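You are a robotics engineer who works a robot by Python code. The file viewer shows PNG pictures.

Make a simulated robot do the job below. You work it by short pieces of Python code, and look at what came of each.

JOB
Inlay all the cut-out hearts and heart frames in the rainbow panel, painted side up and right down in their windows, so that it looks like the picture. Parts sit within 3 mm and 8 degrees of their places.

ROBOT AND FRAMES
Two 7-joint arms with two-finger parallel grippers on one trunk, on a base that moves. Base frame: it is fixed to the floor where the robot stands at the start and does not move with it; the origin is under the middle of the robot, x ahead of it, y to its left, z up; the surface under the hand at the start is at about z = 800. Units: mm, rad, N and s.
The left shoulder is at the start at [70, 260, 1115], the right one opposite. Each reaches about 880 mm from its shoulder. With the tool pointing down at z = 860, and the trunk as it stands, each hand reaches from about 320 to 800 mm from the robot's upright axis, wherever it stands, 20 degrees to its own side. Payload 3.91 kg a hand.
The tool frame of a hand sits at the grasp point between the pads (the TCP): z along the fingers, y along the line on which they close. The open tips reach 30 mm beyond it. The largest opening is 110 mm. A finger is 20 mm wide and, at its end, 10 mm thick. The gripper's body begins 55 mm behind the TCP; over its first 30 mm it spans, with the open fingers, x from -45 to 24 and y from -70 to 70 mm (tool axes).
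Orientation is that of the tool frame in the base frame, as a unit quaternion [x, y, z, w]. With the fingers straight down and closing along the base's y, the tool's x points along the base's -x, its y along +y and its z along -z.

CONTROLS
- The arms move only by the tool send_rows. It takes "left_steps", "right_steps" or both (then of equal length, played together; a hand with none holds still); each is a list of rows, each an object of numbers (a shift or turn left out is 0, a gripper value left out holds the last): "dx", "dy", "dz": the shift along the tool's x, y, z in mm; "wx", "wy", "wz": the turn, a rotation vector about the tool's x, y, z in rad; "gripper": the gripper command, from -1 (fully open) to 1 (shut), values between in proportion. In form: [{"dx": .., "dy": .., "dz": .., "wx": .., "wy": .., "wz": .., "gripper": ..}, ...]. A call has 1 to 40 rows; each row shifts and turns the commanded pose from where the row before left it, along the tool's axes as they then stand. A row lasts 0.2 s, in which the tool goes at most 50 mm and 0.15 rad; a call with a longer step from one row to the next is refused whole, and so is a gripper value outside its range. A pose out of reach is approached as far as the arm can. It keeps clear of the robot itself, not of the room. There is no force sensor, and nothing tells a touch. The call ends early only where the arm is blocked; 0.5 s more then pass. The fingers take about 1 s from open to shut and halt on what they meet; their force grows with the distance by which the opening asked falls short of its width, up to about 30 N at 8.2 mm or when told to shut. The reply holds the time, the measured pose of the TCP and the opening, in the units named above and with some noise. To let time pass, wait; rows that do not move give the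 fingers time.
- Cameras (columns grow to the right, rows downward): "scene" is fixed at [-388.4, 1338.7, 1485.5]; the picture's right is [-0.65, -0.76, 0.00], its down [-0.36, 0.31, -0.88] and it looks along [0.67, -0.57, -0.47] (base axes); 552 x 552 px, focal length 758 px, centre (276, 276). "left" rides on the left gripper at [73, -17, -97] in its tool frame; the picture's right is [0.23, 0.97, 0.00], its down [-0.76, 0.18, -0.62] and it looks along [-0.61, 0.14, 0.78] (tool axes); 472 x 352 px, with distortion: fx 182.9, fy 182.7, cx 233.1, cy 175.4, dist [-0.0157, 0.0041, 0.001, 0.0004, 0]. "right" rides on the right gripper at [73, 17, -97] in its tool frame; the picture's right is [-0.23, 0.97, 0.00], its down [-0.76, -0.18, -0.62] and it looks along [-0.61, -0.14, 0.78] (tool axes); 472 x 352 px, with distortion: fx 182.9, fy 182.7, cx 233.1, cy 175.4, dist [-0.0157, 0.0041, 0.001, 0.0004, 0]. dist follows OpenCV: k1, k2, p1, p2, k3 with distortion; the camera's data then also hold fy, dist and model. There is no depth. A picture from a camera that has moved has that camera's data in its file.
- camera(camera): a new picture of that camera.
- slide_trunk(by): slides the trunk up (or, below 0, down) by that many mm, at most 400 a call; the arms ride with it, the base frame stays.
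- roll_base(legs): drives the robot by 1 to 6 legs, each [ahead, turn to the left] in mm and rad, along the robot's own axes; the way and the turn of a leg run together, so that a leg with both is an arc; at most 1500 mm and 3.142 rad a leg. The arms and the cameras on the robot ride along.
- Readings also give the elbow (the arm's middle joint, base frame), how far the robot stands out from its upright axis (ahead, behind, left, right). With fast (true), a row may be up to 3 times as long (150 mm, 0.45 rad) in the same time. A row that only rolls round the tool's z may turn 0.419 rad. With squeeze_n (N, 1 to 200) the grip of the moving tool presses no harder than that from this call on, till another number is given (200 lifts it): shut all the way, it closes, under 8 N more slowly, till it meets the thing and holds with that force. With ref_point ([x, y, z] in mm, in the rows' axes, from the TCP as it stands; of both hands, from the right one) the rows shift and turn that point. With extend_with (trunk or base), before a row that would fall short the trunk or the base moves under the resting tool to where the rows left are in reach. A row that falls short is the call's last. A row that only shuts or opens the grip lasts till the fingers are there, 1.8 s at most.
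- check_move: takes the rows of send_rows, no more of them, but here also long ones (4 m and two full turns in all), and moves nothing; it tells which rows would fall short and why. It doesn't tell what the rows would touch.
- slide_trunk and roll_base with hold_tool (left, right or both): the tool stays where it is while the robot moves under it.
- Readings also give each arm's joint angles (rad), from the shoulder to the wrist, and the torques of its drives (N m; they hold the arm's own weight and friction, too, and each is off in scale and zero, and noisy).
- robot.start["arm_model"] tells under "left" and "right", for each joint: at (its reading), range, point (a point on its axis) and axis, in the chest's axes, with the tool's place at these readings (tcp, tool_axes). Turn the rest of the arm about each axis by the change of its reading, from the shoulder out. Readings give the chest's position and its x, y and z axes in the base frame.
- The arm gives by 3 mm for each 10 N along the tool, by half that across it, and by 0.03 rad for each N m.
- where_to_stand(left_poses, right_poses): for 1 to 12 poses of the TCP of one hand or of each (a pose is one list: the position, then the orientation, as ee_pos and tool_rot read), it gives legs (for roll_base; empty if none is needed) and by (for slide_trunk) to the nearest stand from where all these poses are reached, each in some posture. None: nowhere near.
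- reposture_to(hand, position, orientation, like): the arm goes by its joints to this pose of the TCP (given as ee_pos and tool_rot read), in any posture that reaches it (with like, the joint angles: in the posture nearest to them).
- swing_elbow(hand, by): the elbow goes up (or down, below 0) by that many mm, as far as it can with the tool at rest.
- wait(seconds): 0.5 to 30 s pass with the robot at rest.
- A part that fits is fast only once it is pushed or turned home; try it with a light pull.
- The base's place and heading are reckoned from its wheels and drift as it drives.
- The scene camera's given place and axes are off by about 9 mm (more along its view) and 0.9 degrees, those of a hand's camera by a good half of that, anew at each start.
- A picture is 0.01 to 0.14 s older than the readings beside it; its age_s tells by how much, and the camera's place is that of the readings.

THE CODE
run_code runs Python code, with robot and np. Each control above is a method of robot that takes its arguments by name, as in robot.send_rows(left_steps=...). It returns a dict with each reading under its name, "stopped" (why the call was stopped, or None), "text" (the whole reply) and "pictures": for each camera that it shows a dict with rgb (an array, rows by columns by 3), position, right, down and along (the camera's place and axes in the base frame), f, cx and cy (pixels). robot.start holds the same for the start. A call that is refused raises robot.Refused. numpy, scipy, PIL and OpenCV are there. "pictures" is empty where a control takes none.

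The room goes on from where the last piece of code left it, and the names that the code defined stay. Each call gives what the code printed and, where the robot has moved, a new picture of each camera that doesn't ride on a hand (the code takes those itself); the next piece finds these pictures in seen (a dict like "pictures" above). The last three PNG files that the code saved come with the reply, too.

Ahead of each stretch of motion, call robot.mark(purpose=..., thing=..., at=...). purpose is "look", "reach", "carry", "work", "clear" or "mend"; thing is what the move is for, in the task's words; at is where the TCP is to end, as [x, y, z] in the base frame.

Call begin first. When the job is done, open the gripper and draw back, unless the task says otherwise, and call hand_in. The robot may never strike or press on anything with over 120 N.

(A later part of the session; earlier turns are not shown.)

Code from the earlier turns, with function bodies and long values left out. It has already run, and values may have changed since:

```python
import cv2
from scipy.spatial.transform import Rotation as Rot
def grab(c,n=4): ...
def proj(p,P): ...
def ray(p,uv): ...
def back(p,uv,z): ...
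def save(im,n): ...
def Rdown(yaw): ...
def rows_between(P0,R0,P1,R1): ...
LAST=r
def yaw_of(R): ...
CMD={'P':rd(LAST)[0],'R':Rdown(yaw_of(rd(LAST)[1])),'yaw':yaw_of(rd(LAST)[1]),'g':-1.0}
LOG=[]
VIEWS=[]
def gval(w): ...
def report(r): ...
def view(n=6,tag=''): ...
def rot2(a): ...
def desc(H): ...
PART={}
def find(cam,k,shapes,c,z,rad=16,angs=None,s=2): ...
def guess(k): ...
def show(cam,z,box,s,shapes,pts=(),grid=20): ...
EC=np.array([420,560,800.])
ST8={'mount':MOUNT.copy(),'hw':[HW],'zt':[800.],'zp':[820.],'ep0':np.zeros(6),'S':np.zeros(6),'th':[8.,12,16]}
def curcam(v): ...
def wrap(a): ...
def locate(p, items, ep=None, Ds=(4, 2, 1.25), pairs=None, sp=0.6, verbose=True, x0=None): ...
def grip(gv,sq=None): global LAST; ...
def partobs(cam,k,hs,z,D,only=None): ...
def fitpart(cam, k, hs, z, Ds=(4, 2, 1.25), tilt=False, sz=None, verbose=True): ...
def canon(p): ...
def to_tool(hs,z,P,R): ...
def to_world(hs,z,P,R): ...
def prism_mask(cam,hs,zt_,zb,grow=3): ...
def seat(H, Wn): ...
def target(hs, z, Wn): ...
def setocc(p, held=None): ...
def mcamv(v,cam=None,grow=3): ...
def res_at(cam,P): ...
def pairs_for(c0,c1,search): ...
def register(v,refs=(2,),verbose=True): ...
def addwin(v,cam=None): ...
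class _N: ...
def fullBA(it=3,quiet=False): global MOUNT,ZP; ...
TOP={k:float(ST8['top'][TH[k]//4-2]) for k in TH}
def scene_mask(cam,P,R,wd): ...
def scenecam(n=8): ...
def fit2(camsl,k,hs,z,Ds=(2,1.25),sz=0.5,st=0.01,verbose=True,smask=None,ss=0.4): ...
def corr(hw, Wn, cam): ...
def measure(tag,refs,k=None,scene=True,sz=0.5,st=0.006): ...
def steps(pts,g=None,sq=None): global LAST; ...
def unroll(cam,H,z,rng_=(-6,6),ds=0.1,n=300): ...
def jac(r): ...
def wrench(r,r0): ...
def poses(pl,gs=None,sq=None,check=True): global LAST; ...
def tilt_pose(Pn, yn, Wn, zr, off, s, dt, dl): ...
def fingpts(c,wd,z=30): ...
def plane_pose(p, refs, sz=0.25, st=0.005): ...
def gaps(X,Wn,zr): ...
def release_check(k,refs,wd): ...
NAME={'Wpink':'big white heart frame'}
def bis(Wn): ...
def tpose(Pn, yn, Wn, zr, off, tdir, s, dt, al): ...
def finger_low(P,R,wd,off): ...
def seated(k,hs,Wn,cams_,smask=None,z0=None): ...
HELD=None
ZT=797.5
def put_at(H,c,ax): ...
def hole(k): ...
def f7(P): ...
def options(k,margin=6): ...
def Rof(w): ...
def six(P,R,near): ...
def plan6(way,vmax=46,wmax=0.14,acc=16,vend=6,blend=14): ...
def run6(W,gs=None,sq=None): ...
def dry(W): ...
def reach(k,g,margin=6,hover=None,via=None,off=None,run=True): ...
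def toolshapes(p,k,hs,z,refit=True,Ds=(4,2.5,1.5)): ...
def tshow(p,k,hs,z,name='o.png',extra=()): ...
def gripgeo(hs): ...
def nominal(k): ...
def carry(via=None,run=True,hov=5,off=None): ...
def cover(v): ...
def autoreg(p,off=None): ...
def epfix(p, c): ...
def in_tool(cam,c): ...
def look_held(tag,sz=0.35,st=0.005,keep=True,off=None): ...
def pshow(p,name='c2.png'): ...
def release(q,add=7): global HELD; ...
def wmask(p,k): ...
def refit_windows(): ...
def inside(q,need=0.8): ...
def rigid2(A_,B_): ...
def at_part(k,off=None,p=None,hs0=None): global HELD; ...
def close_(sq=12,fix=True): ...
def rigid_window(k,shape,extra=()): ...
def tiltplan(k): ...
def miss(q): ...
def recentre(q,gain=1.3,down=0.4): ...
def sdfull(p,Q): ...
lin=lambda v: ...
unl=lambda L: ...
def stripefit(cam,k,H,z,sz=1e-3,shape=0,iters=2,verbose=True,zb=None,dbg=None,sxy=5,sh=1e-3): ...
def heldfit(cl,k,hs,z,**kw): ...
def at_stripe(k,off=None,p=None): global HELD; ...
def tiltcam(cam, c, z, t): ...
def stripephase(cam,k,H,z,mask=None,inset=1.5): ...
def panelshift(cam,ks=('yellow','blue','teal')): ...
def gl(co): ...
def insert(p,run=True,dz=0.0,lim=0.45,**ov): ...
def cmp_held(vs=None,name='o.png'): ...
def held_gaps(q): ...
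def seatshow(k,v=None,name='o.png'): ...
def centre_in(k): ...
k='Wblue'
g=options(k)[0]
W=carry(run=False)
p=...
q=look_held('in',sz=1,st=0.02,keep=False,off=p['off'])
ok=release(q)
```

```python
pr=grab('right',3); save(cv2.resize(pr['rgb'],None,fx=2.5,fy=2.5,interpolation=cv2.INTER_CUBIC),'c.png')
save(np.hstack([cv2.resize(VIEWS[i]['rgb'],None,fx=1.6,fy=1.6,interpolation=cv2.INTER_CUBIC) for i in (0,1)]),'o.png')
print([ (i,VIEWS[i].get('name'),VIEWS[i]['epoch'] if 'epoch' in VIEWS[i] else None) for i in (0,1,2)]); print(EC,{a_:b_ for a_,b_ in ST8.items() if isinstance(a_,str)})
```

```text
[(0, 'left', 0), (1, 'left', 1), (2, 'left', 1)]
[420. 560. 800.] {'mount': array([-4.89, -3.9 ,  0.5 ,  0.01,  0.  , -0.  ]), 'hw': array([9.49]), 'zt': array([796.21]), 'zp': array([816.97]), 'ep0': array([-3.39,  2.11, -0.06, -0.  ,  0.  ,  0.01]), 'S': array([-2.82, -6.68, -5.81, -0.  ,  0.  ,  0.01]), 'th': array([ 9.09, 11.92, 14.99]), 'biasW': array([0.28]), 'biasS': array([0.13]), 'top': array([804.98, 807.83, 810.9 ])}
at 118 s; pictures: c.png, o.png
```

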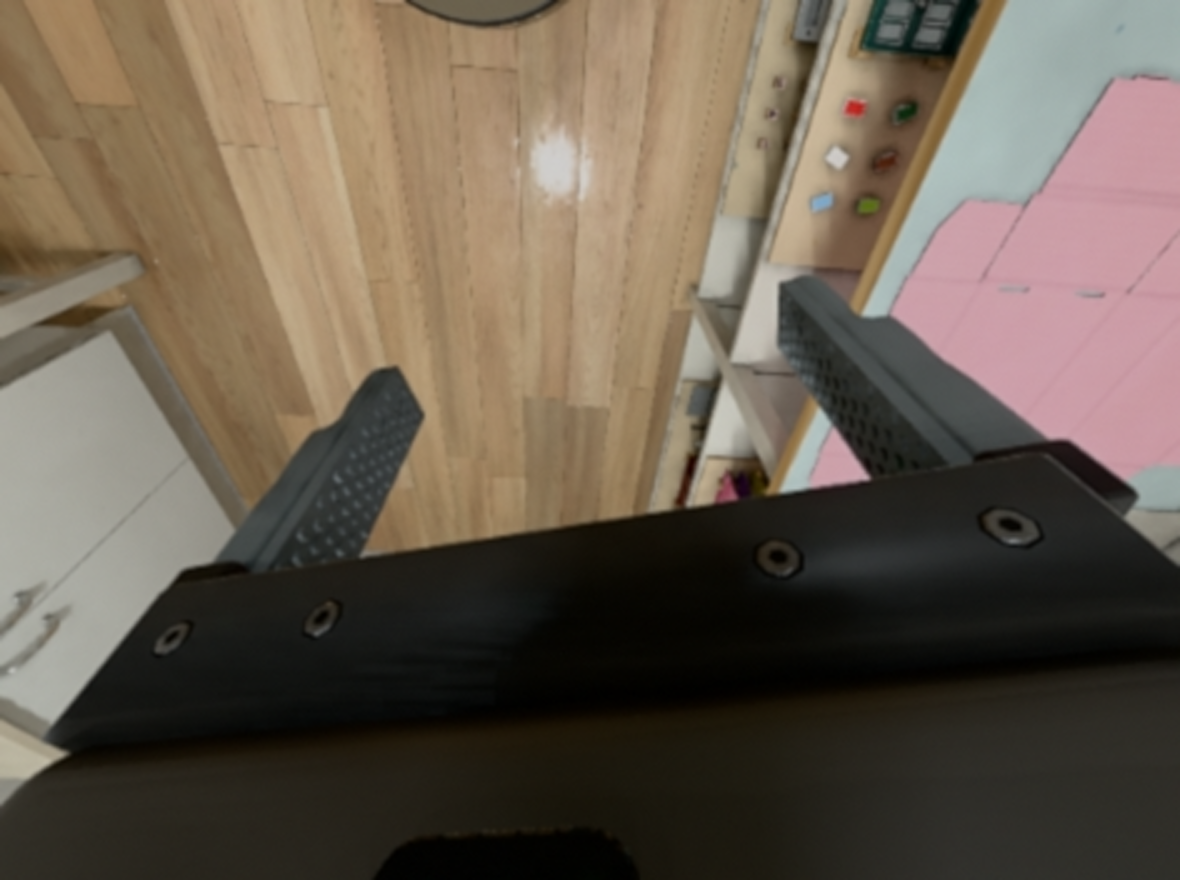

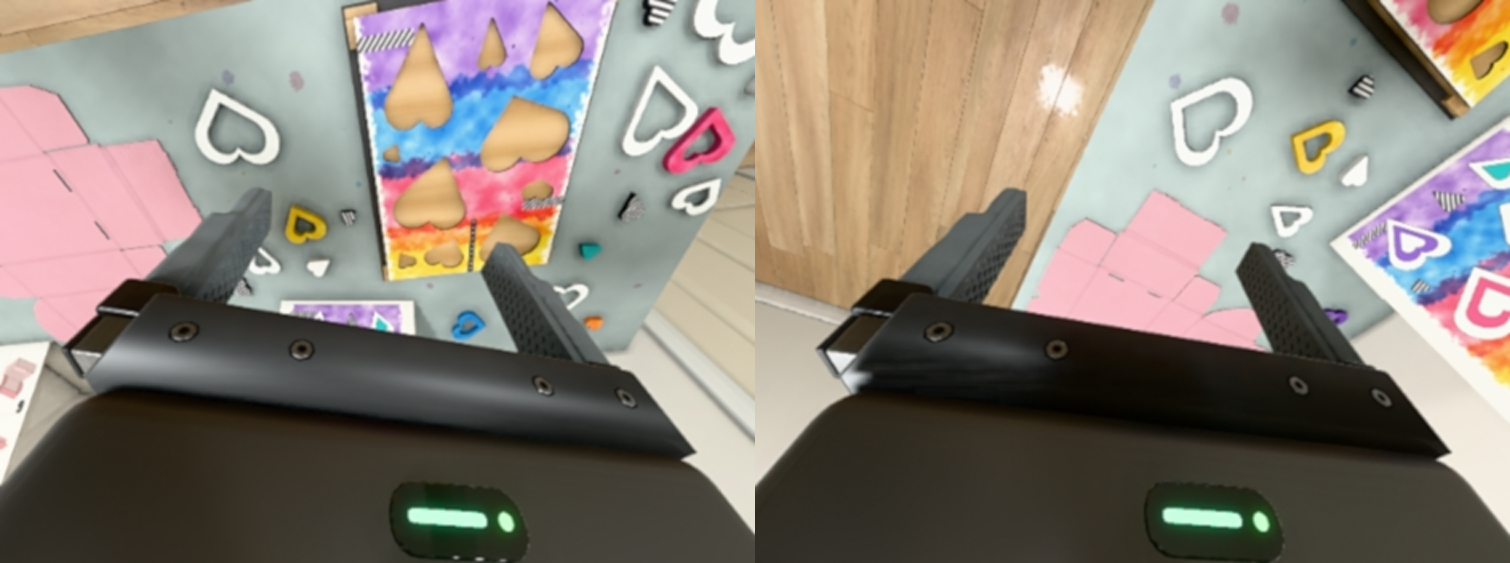

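```python
TU=np.array([[0.9317,0.3633],[-0.3633,0.9317]]); TU/=np.linalg.norm(TU[0])
bx=np.array(LAST['robot x, y, heading'])
def overlay(cam,curves,s=2.5):
    im=cv2.resize(cam['rgb'],None,fx=s,fy=s,interpolation=cv2.INTER_CUBIC).copy()
    for X,col in curves:
        dd=(X-cam['position'])@cam['along']; X=X[dd>0.5*np.linalg.norm(X-cam['position'],axis=1)]
        for u_ in proj(cam,X): cv2.circle(im,tuple(np.round((u_+0.5)*s).astype(int).tolist()),1,col,-1)
    return im
tt=np.linspace(0,2*np.pi,200); circ=lambda r_,z:np.c_[bx[0]+r_*np.cos(tt),bx[1]+r_*np.sin(tt),np.full(200,z)]
line=lambda u_,z:np.c_[np.c_[np.full(300,u_),np.linspace(-1200,900,300)]@TU,np.full(300,z)]
cv_=[(circ(284,0),(255,0,0)),(circ(284,250),(0,255,0)),(circ(329,0),(0,0,255)),(line(403,797),(255,0,255)),(line(403,0),(0,255,255))]
save(overlay(curcam(40),cv_),'c.png'); save(overlay(pr,cv_),'o.png'); save(overlay(VIEWS[-1]['scene'],cv_,2),'s.png')
# reach by direction, as seen from the shoulder
hd=bx[2]; sh=bx[:2]+rot2(hd)@[70,260]
def probe(r_,deg,z=850):
    a0=wrap(np.arctan2(*(CMD['P'][:2]-sh)[::-1])-hd); out=[]; P0,R0=CMD['P'],CMD['R']; rows=[]
    for f in np.linspace(0,1,9)[1:]:
        a_=a0+(np.radians(deg)-a0)*f; rr=np.linalg.norm(CMD['P'][:2]-sh)*(1-f)+r_*f; P1=np.r_[sh+rr*np.array([np.cos(hd+a_),np.sin(hd+a_)]),880 if f<1 else z]; R1=Rdown(CMD['yaw']+(a_-a0)+0.9*f)
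        rows.append({a:float(b) for a,b in rows_between(P0,R0,P1,R1).items()}); P0,R0=P1,R1
    return 'every row' in robot.check_move(left_steps=rows)['text']
for deg in (20,25,30,35,40,125,130,135,140,145,150,160): print(deg,[r_ for r_ in (280,300,330,400,450,500,530,560,590,620,650) if probe(r_,deg)])
```

```text
20 [280, 300, 330, 400, 450, 500, 530, 560]
25 [280, 300, 330, 400, 450, 500, 530, 560, 590]
30 [280, 300, 330, 400, 450, 500, 530, 560, 590]
35 [280, 300, 330, 400, 450, 500, 530, 560, 590, 620]
40 [280, 300, 330, 400, 450, 500, 530, 560, 590, 620]
125 [280, 300, 330, 400, 450, 500, 530, 560, 590, 620, 650]
130 [280, 300, 330, 400, 450, 500, 530, 560, 590, 620, 650]
135 [280, 300, 330, 400, 450, 500, 530, 560, 590, 620, 650]
140 [650]
145 []
150 []
160 []
at 118 s; pictures: scene, c.png, o.png, s.png
```

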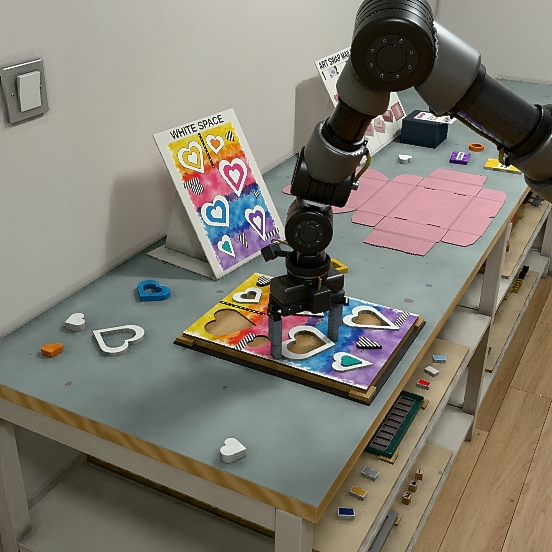

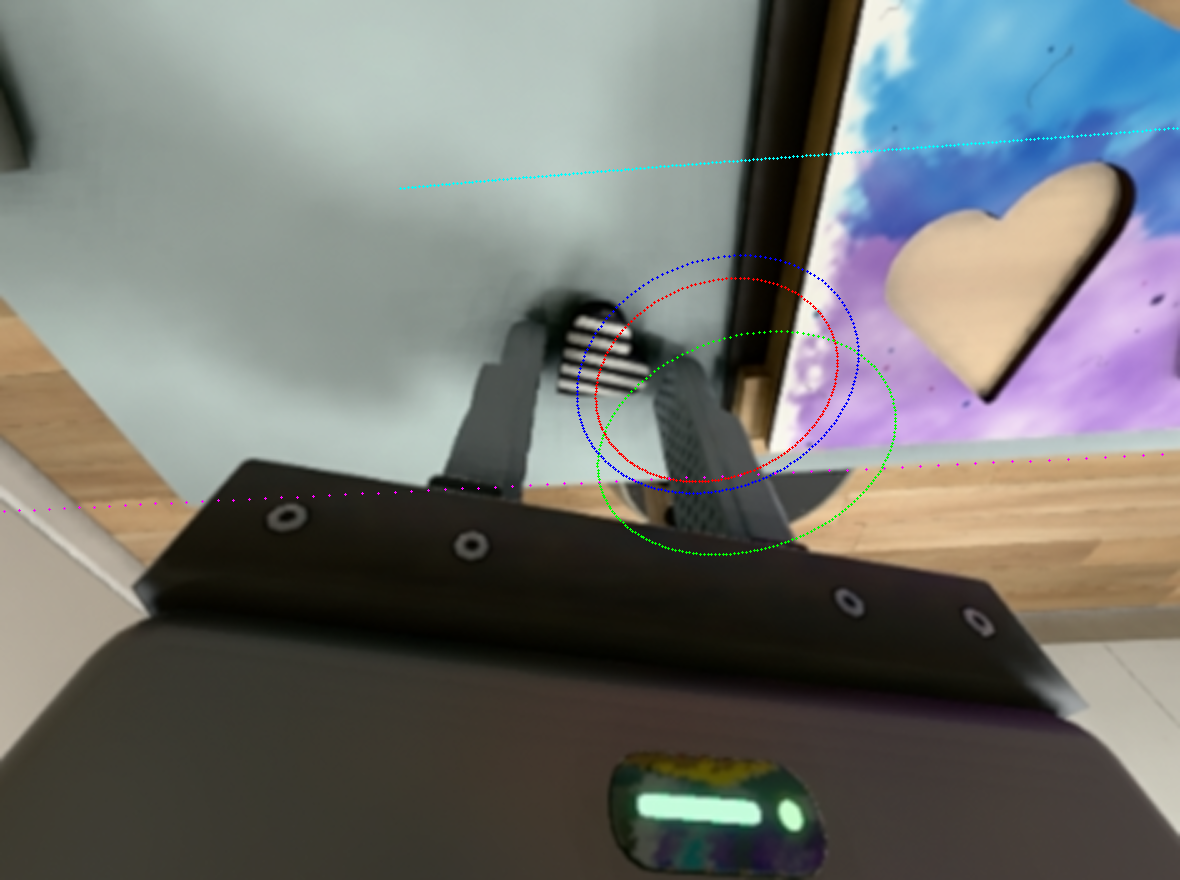

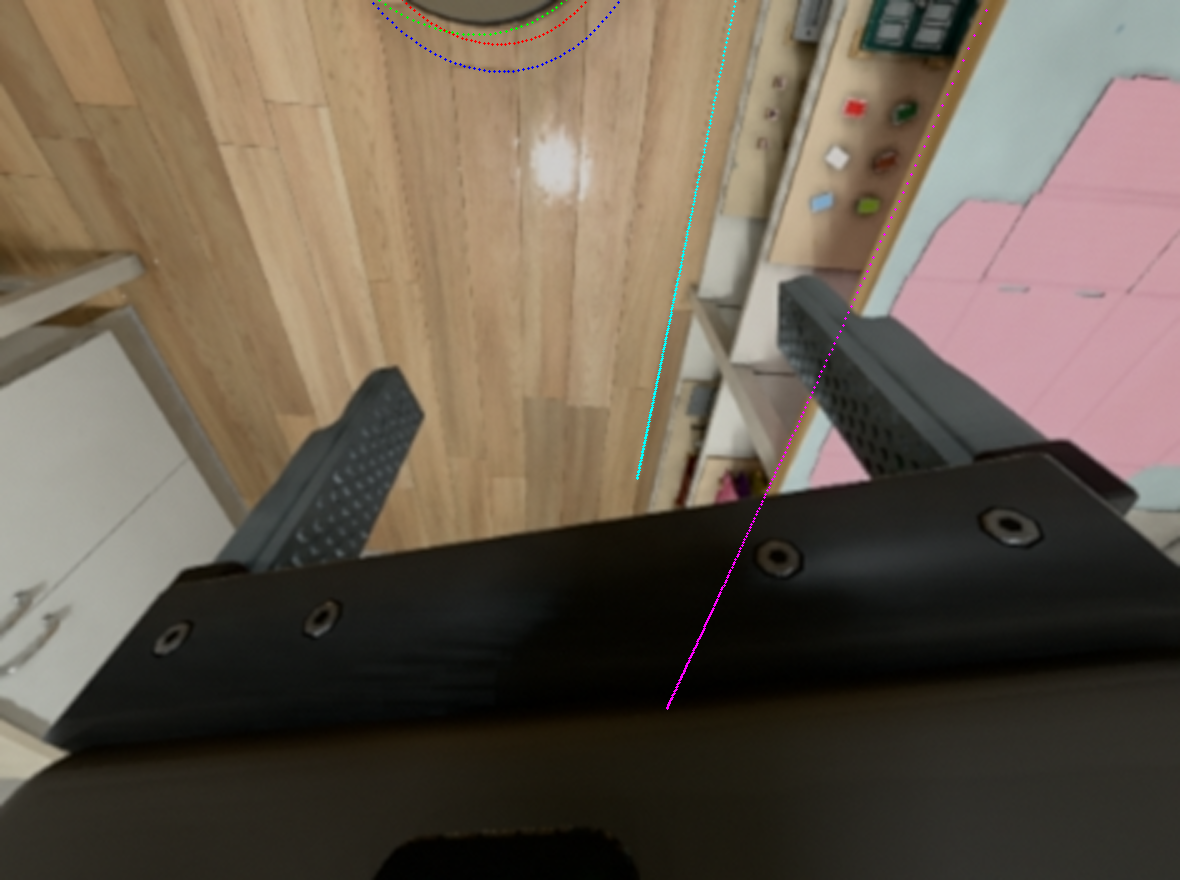

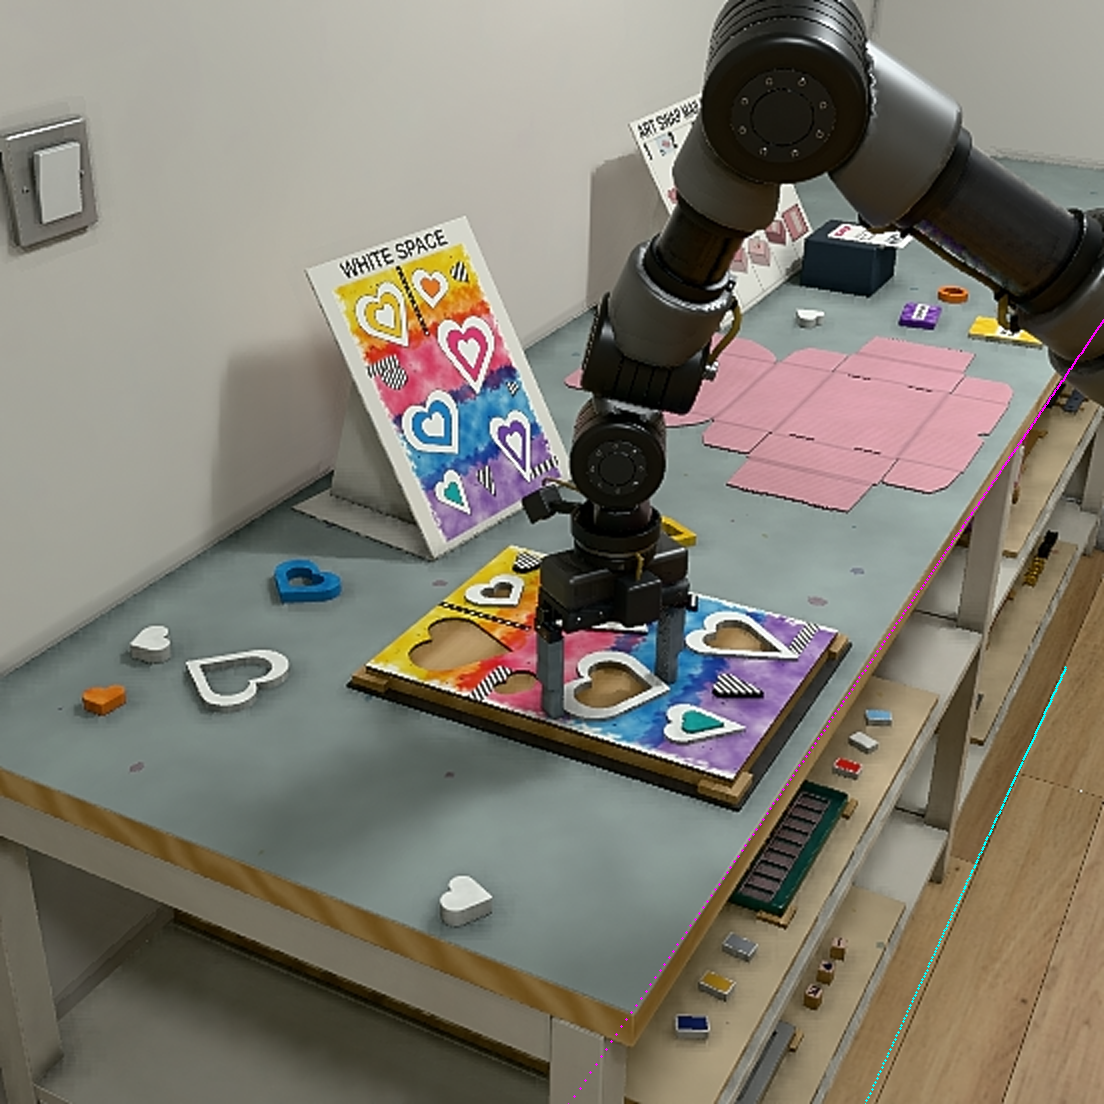

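```python
scn=scenecam(16); S0=curcam('S')
def tb(X): return np.asarray(X)[...,:2]@TU.T
save(show(scn,810.9,(830,930,-260,-160),10,[],[]),'s.png')
c1=curcam(1); save(show(c1,807.8,(800,980,200,380),6,[],[]),'c.png')
save(cv2.resize(np.clip(scn['rgbf'][140:180,385:425],0,255).astype(np.uint8),None,fx=20,fy=20,interpolation=cv2.INTER_CUBIC),'o.png')
for nm,px in dict(cardL=(217,280),cardR=(287,238),backL=(146,254),mailL=(359,163),mailback=(297,154),mailR=(405,131)).items():
    X=back(scn,np.array([px],float),ZT)[0]; print(nm,X[:2],tb(X))
```

```text
cardL [670.16 568.8 ] [831.01 286.47]
cardR [731.98 334.49] [803.48  45.71]
backL [854.09 616.  ] [1019.52  263.63]
mailL [ 979.46 -143.97] [ 860.24 -489.97]
mailback [1141.63  -58.83] [1042.26 -469.55]
mailR [1101.31 -474.28] [ 853.76 -841.97]
at 118 s; pictures: s.png, c.png, o.png
```

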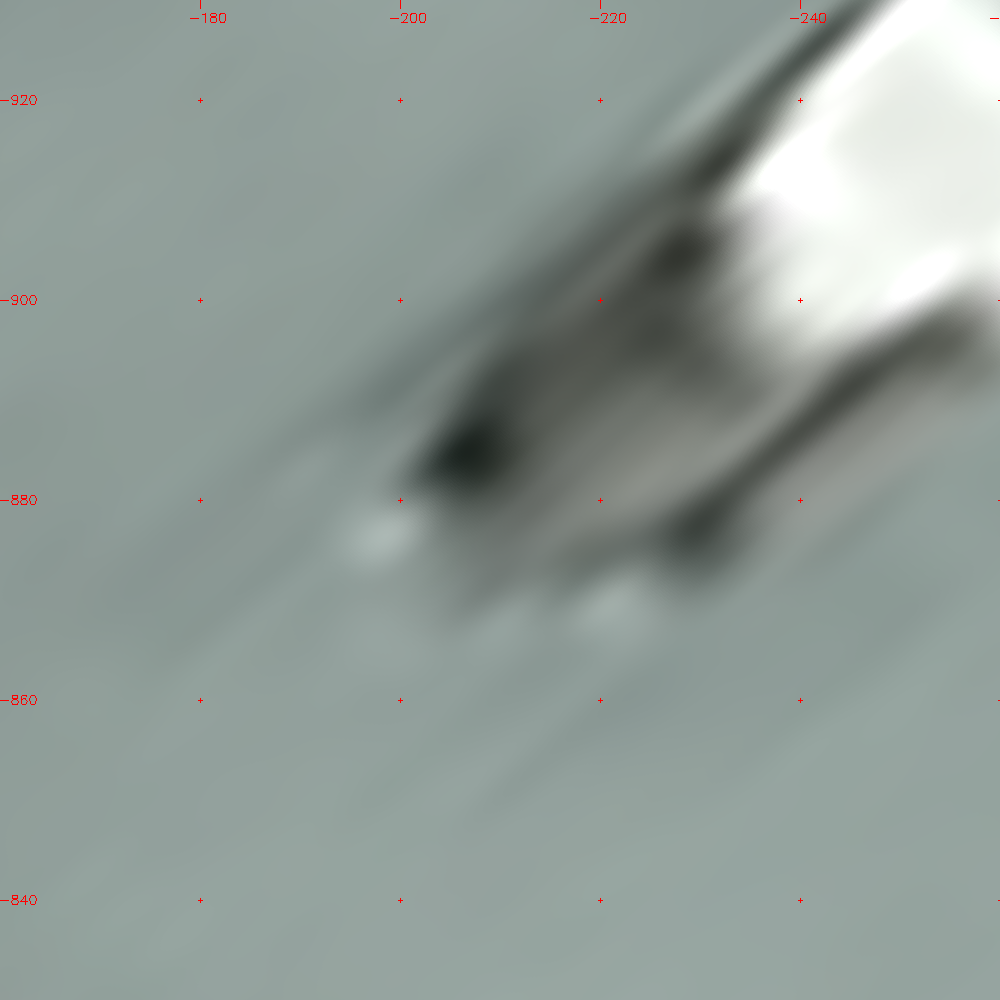

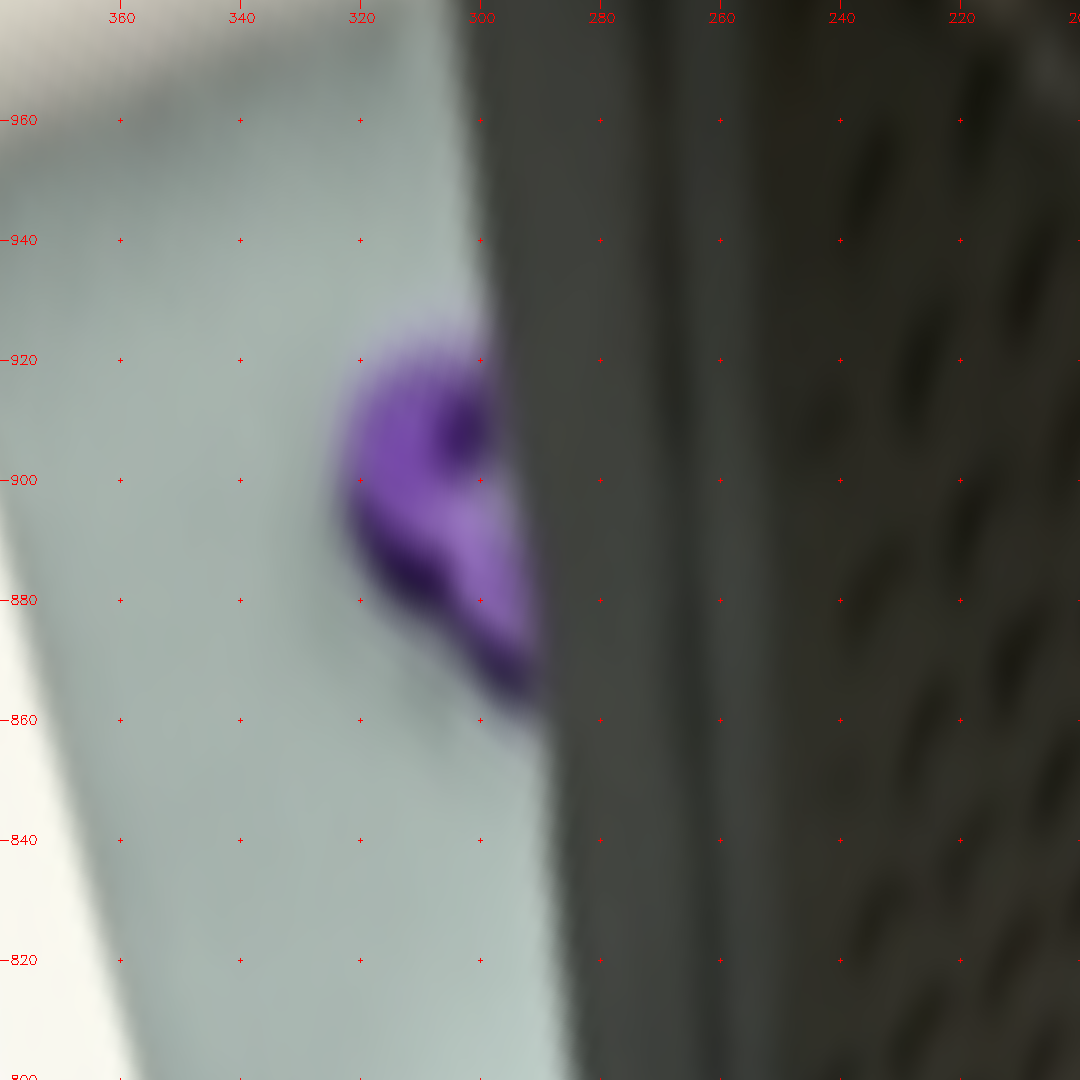

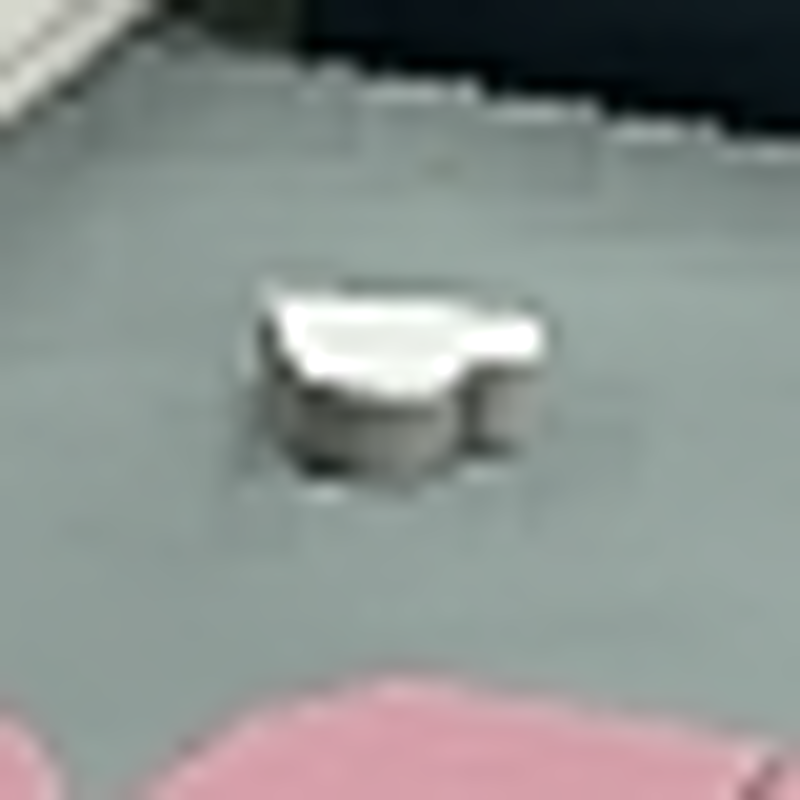

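```python
H4s=hole('H4')[0].offset(-0.52); hs4,sc4=find(scn,'H4',[H4s],(912,-252),810.9,rad=20); print(desc(hs4[0]),sc4)
pus=guess('purple'); pu0=hole('purple')[0].offset(-0.52); print(desc(pus[0]),desc(pu0),desc(pus[1]))
hsp,scp=find(mcamv(1),'purple',[pu0,pus[1].moved(pu0.cen()-pus[0].cen(),0)],(897,285),807.8,rad=22); print(desc(hsp[0]),scp)
save(np.hstack([show(scn,810.9,(862,962,-302,-202),7,[(hs4[0],810.9,(255,0,0))],[]),show(c1,807.8,(845,945,230,330),7,[(H,807.8,(255,0,0)) for H in hsp],[])]),'o.png')
```

```text
cen [ 914. -255.] axis -180.0 c1 [30.25 -9.96] r1 11.43 c2 [29.96  8.55] r2 10.39 e [0. 0.] area 1041 0.6172328
cen [358.51 472.58] axis 18.1 c1 [ 50.78 -12.65] r1 15.74 c2 [53.25 11.67] r2 13.55 e [0. 0.] area 2142 cen [358.12 473.01] axis 17.6 c1 [ 52.17 -13.05] r1 15.93 c2 [54.36 11.91] r2 13.78 e [0. 0.] area 2229 cen [356.6  472.03] axis 18.1 c1 [30.62 -7.62] r1 9.49 c2 [32.11  7.04] r2 8.17 e [0. 0.] area 779
cen [894.5 300. ] axis -10.4 c1 [ 52.17 -13.05] r1 15.93 c2 [54.36 11.91] r2 13.78 e [0. 0.] area 2229 0.12345644
at 118 s; pictures: o.png
```

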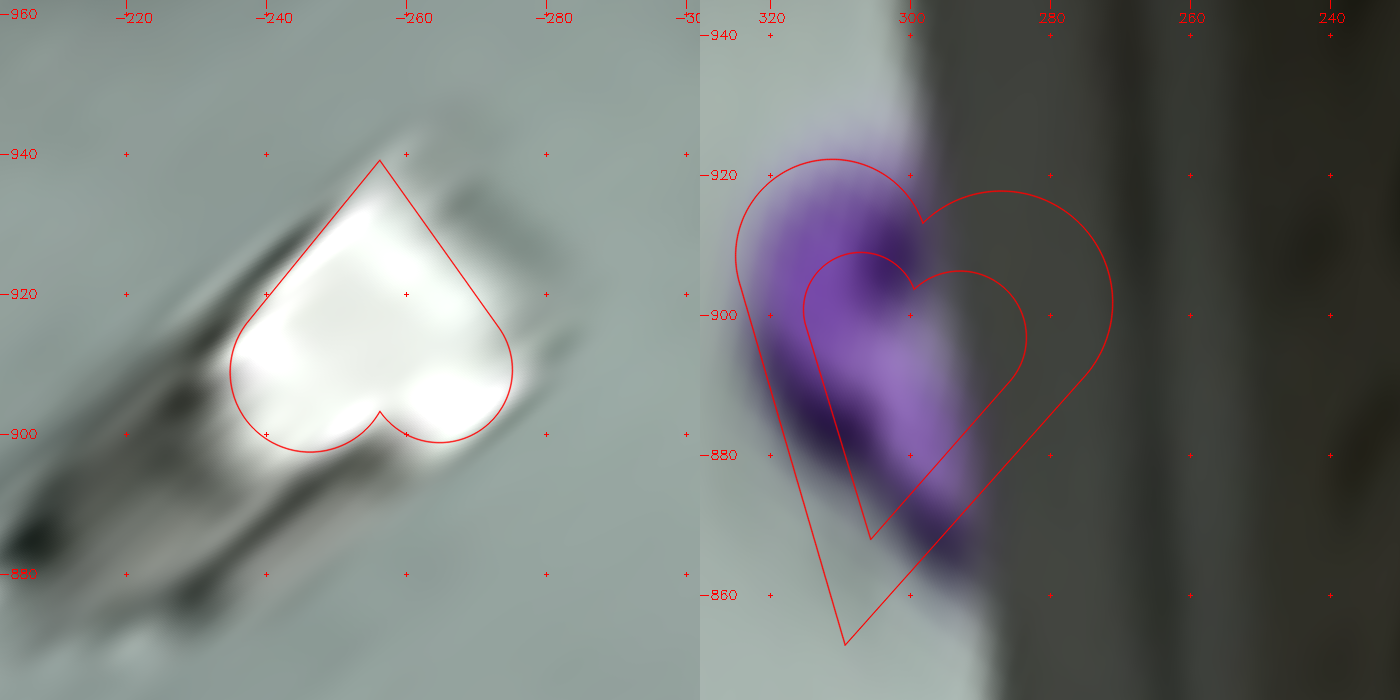

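```python
PART['H4']=hs4; TOP['H4']=TOP['H3']
hsp=[pu0,pus[1].moved(pu0.cen()-pus[0].cen(),0)]; cc=hsp[0].cen(); hsp=[H.moved(np.array([902.5,290])-cc,np.radians(134)-pu0.axis(),cc) for H in hsp]; PART['purple']=hsp; TOP['purple']=TOP['yellow']
print(NAME,TOP)
save(show(c1,807.8,(845,945,230,330),7,[(H,807.8,(255,0,0)) for H in hsp],[]),'o.png')
im=cv2.resize(np.clip(VIEWS[39]['scene']['rgbf'][90:300,130:340],0,255).astype(np.uint8),None,fx=6,fy=6,interpolation=cv2.INTER_CUBIC)
for u_ in range(130,340,10):
    for v_ in range(90,300,10): cv2.circle(im,(int((u_-130+.5)*6),int((v_-90+.5)*6)),1,(255,0,0),-1)
    cv2.putText(im,str(u_),(int((u_-130)*6),12),0,0.4,(255,0,0))
for v_ in range(90,300,10): cv2.putText(im,str(v_),(0,int((v_-90)*6)+6),0,0.4,(255,0,0))
save(im,'s.png')
for px in [(5,335),(60,301),(120,264),(280,165),(415,80)]: print(px,tb(back(scn,np.array([px],float),ZT)[0]))
```

```text
{'Wpink': 'big white heart frame', 'Wpurple': 'long white heart frame', 'Wblue': 'wide white heart frame', 'Wyellow': 'white heart frame of the yellow band', 'Worange': 'small white heart frame (top)', 'Wteal': 'small white heart frame (bottom)', 'pink': 'pink heart frame', 'blue': 'blue heart frame', 'yellow': 'yellow heart frame', 'purple': 'purple heart frame', 'orange': 'orange heart', 'teal': 'teal heart', 'H1': 'white heart for the yellow frame', 'H2': 'white heart for the blue frame', 'H3': 'white heart for the purple frame', 'H4': 'white heart for the pink frame', 'S_left': 'striped heart (top corner)', 'S_long': 'long striped heart', 'S_tiny': 'tiny striped heart', 'S_round': 'round striped heart'} {'Wpink': 804.955602434942, 'Wpurple': 804.955602434942, 'Worange': 804.955602434942, 'Wyellow': 804.955602434942, 'Wblue': 804.955602434942, 'Wteal': 804.955602434942, 'pink':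 807.8068630564425, 'blue': 807.8068630564425, 'yellow': 807.8068630564425, 'purple': 807.8068630564425, 'orange': 807.8068630564425, 'teal': 807.8068630564425, 'H1': 810.8851580363497, 'H2': 810.8851580363497, 'H3': 810.8851580363497, 'H4': 810.8851580363497, 'S_left': 807.8068630564425, 'S_long': 807.8068630564425, 'S_tiny': 807.8068630564425, 'S_round': 807.8068630564425}
(5, 335) [1035.81  635.03]
(60, 301) [1036.35  500.58]
(120, 264) [1036.81  326.76]
(280, 165) [1039.88 -362.84]
(415, 80) [ 1052.97 -1506.24]
at 118 s; pictures: o.png, s.png
```

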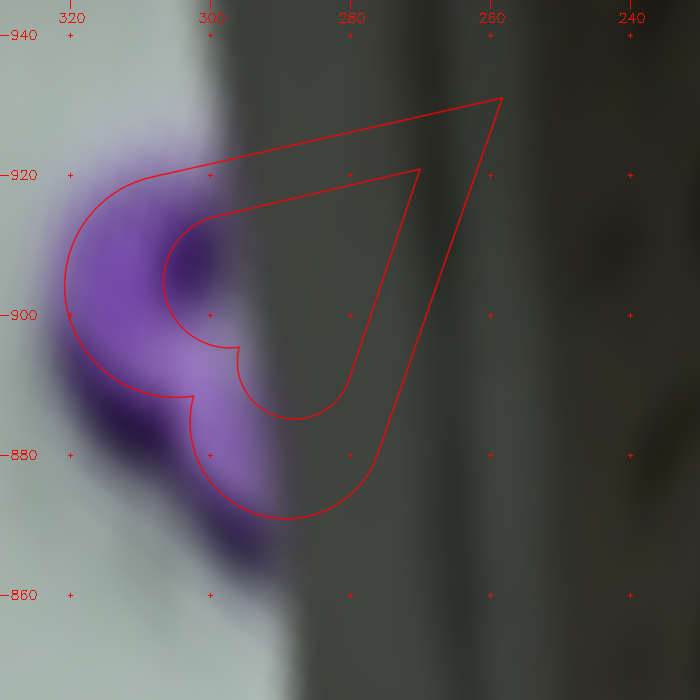

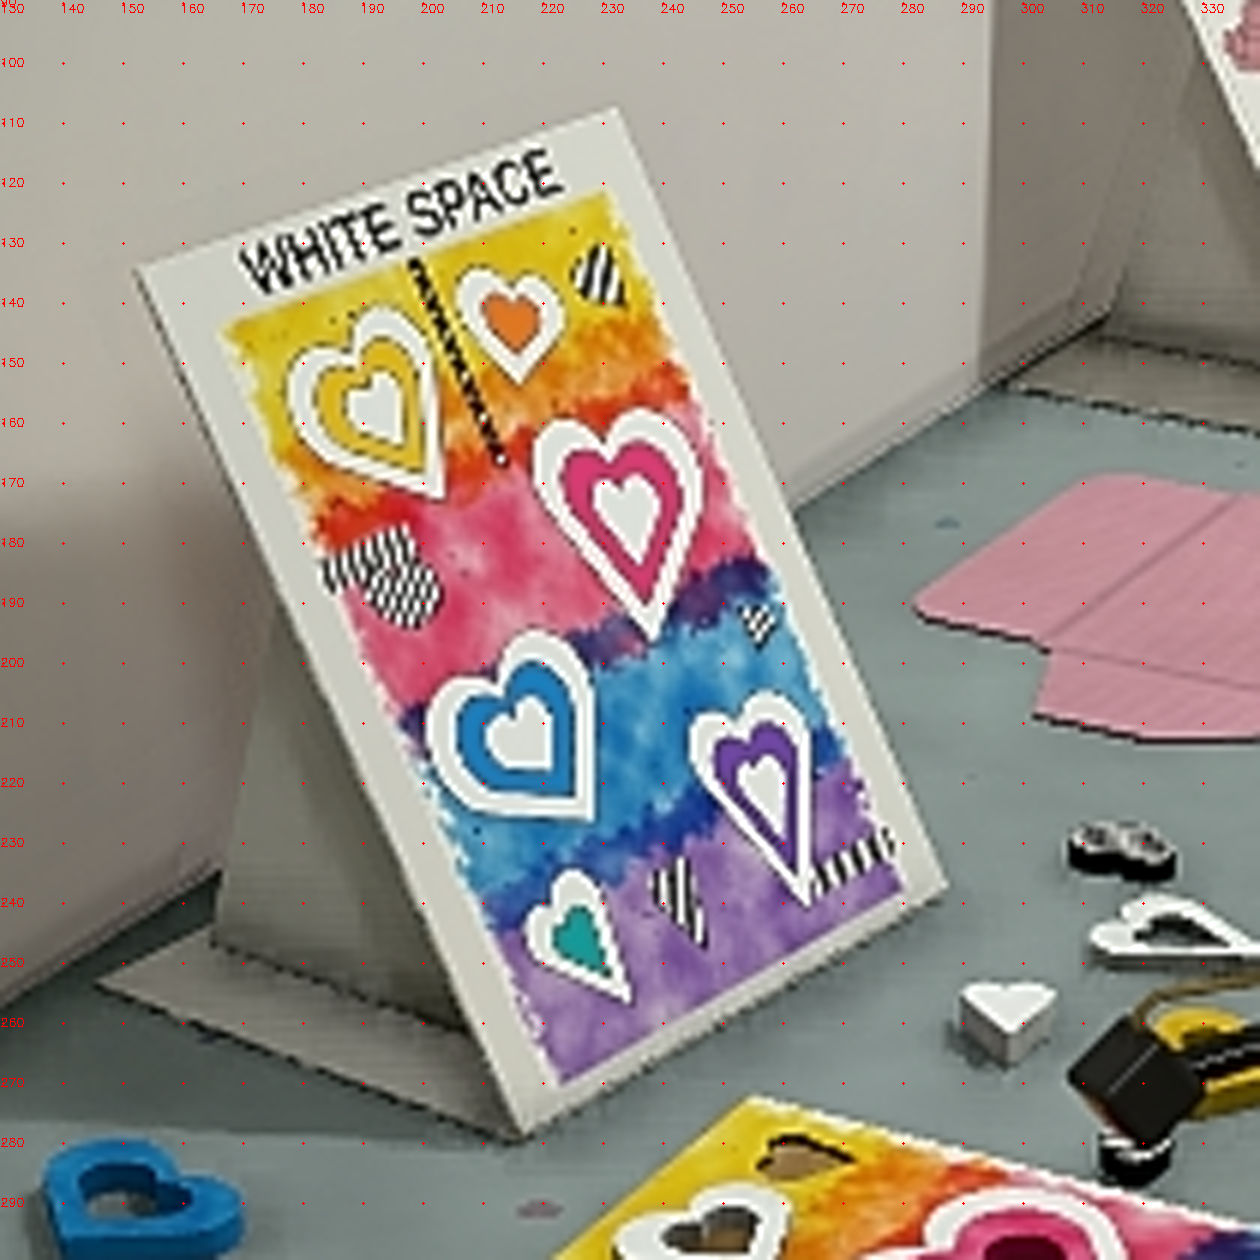

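```python
def boxpts(x0,x1,y0,y1,z0,z1,n=12):
    t=np.linspace(0,1,n); E=[]
    for z in (z0,z1):
        E+=[np.c_[x0+(x1-x0)*t,np.full(n,y),np.full(n,z)] for y in (y0,y1)]+[np.c_[np.full(n,x),y0+(y1-y0)*t,np.full(n,z)] for x in (x0,x1)]
    E+=[np.c_[np.full(n,x),np.full(n,y),z0+(z1-z0)*t] for x in (x0,x1) for y in (y0,y1)]; return np.vstack(E)
ims=[]
for i in (42,37,62):
    v=VIEWS[i]; cu=curcam(i); s_=v['scene']; ctr=proj(s_,cu['P']+[0,0,110]); u0,v0=int(ctr[0]-70),int(ctr[1]-110); S_=3.6
    im=cv2.resize(np.clip(s_['rgbf'][v0:v0+200,u0:u0+140]*1.6,0,255).astype(np.uint8),None,fx=S_,fy=S_,interpolation=cv2.INTER_CUBIC)
    for X,col in ((boxpts(-45,24,-70,70,-85,-55),(255,0,0)),(boxpts(55,100,-42,8,-125,-85,7),(0,255,0)),(np.c_[55*np.cos(tt[::4]),55*np.sin(tt[::4]),np.full(50,-140)],(0,255,255)),(np.c_[60*np.cos(tt[::4]),60*np.sin(tt[::4]),np.full(50,-260)],(255,255,0))):
        for q_ in proj(s_,X@cu['R'].T+cu['P']): cv2.circle(im,(int((q_[0]-u0+.5)*S_),int((q_[1]-v0+.5)*S_)),1,col,-1)
    ims.append(im)
save(np.hstack(ims),'o.png')
fL,fR=back(scn,np.array([[216.5,279.3],[287.3,237]]),ZT+1); e_=(fR-fL)/np.linalg.norm(fR-fL); CARD=[fL,fR]
for f_,px in ((fL,(152,134.3)),(fR,(232,107.3))):
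    d_=ray(scn,np.array([px],float))[0]; X=scn['position']+d_*((f_-scn['position'])@e_/(d_@e_)); CARD.append(X); print(tb(f_),tb(X),X[2])
```

```text
[832.39 286.08] [980.5  269.02] 1060.8933298421898
[804.34  42.72] [952.6   25.63] 1059.8655804601221
at 118 s; pictures: o.png
```

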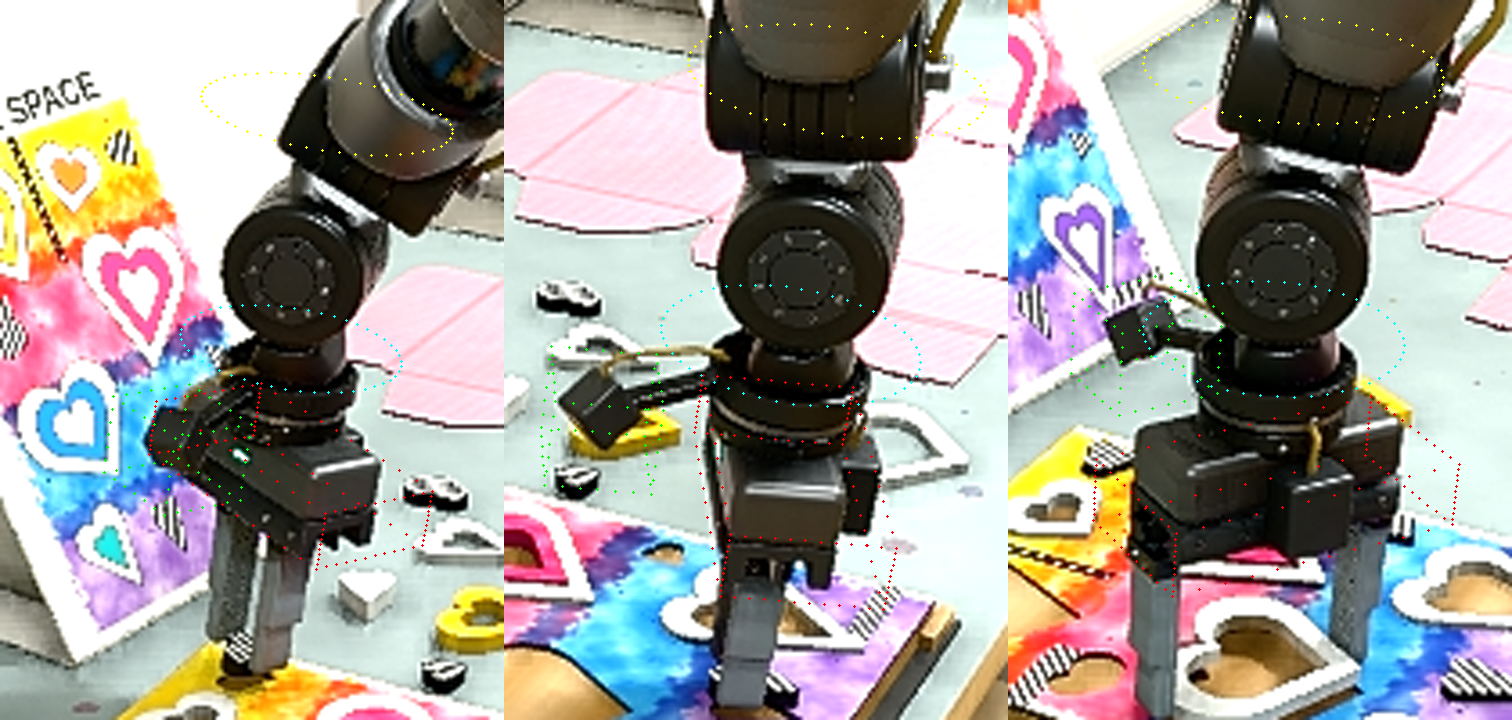

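```python
FR=dict(R=np.eye(3),t=np.zeros(3)); YOFF=0.0
def rd(r,side='left'):
    return FR['R']@np.array(r[side+'_ee_pos'],float)+FR['t'],FR['R']@Rot.from_quat(r[side+'_tool_rot']).as_matrix()
def grab(c,n=4):
    ims=[]
    for i in range(n):
        r=robot.camera(camera=c); p=r['pictures'][c]; ims.append(p['rgb'].astype(float))
    p=dict(p); p['rgb']=np.clip(np.mean(ims,0),0,255).astype(np.uint8); p['rgbf']=np.mean(ims,0); p['name']=c
    if c!='scene':
        p['position']=FR['R']@np.array(p['position'],float)+FR['t']
        for kk in ('right','down','along'): p[kk]=FR['R']@np.array(p[kk],float)
    return p
def Rz3(a): return Rot.from_rotvec([0,0,a]).as_matrix()
def basepose(r):
    A_=np.array(r['chest axes']); return np.r_[r['robot x, y, heading'][:2],0.],np.arctan2(A_[0,1]-A_[1,0],A_[0,0]+A_[1,1])
def drive(legs):
    global LAST
    p0,h0=basepose(LAST); r=robot.roll_base(legs=[[float(a),float(b)] for a,b in legs]); p1,h1=basepose(r); a=wrap(h1-h0)
    Po=FR['R'].T@(CMD['P']-FR['t']); CMD.update(P=FR['R']@(Rz3(a)@(Po-p0)+p1)+FR['t'],R=Rz3(a)@CMD['R'],yaw=CMD['yaw']+a); LAST=r; LOG.append((dict(CMD),r)); report(r); where(); return r
def where():
    p1,h1=basepose(LAST); b_=FR['R']@p1+FR['t']; h=h1+yaw_of(FR['R']@Rdown(0)); s_=b_[:2]+rot2(h)@[70,260]; print('base (table)',tb(b_),'heading (table) %.1f'%(np.degrees(h)-21.3),'shoulder',tb(s_)); return s_,h
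def after(legs):
    p1,h=basepose(LAST); b_=(FR['R']@p1+FR['t'])[:2]; h0=h=h+yaw_of(FR['R']@Rdown(0)); rel=rot2(-h)@(CMD['P'][:2]-b_); out=[]
    for d_,t_ in legs:
        for i in range(20): b_=b_+d_/20*np.array([np.cos(h+t_/40),np.sin(h+t_/40)]); h+=t_/20; out.append(np.r_[b_+rot2(h)@rel,CMD['P'][2],CMD['yaw']+h-h0,0,0,tb(b_)[0]])
    out=np.array(out); print('after: base',tb(b_),'heading %.1f'%(np.degrees(h)-21.3),'shoulder',tb(b_+rot2(h)@[70,260]),'TCP',tb(out[-1,:2]),'largest base u %.0f'%out[:,6].max()); return out[:,:6]
HANDPTS=np.vstack([boxpts(-24,24,-66,66,-105,-55),boxpts(-45,-20,-18,18,-100,-55,5),boxpts(55,100,-42,8,-128,-85,7),boxpts(-10,10,-55,55,-55,33,7)]+[np.c_[58*np.cos(tt[::5]),58*np.sin(tt[::5]),np.full(40,z_)] for z_ in (-140,-170,-200,-230,-260)])
def room(W):
    fL,fR,tL,tR=CARD; ex=(fR-fL); ey=(tL-fL); best=[999,999]
    for w in W:
        X=HANDPTS@Rof(w).T+w[:3]; a_=np.clip((X-fL)@ex/(ex@ex),0,1); b_=np.clip((X-fL)@ey/(ey@ey),0,1)
        best=[min(best[0],np.linalg.norm(X-fL-a_[:,None]*ex-b_[:,None]*ey,axis=1).min()),min(best[1],1037-tb(X)[:,0].max())]
    print('room: card %.0f wall %.0f'%tuple(best)); return min(best)
legs=[[60,0.125],[315,0]]
Wd=after(legs); Wd[:,2]=895; room(Wd)
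P_=CMD['P']; W=plan6([(P_[0],P_[1],895,CMD['yaw'])]); print(W[:,2],dry(W))
robot.mark(purpose='clear',thing=NAME['Wblue'],at=[float(a) for a in W[-1,:3]]); run6(W,[None]*(len(W)-1)+[gval(66)])
robot.mark(purpose='reach',thing=NAME['purple'],at=[902.,290.,835.]); r=drive(legs); print(r['text'][:200])
p=view(8,'stand 2'); setocc(p,None); save(cv2.resize(p['rgb'],None,fx=2.5,fy=2.5,interpolation=cv2.INTER_CUBIC),'c.png')
```

```text
after: base [ 64.41 -54.6 ] heading -65.2 shoulder [329.79  -9.05] TCP [691.72 183.13] largest base u 64
room: card 107 wall 237
[859.32 880.11 891.07 895.  ] every row is in reach
t=119.4 stopped None P [364.3 618.  895.4] err [ 1.77 -0.88  0.4 ] rot err mrad [ 2.35  3.8  -1.73] open 73.5 q [ 0.32  2.39 -1.57  2.06 -0.34  0.32 -0.97] elbow [226.2, 584.5, 1357.8]
t=122.8 stopped None P [575.  421.3 894.7] err [ 0.97 -1.91 -0.3 ] rot err mrad [ 4.11  3.88 -3.94] open 66.4 q [ 0.32  2.39 -1.58  2.06 -0.34  0.31 -0.98] elbow [443.8, 370.1, 1355.9]
base (table) [ 60.64 -50.37] heading (table) -65.3 shoulder [326.14  -5.5 ]
time: 122.8
left_ee_pos: [575.0, 421.3, 894.7]
left_tool_rot: [1.0, -0.031, -0.002, -0.002]
left_opening: 66.4
left_joint angles: [0.321, 2.391, -1.576, 2.059, -0.339, 0.314, -0.976]
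left_joint torque
at 123 s; pictures: scene, c.png
```

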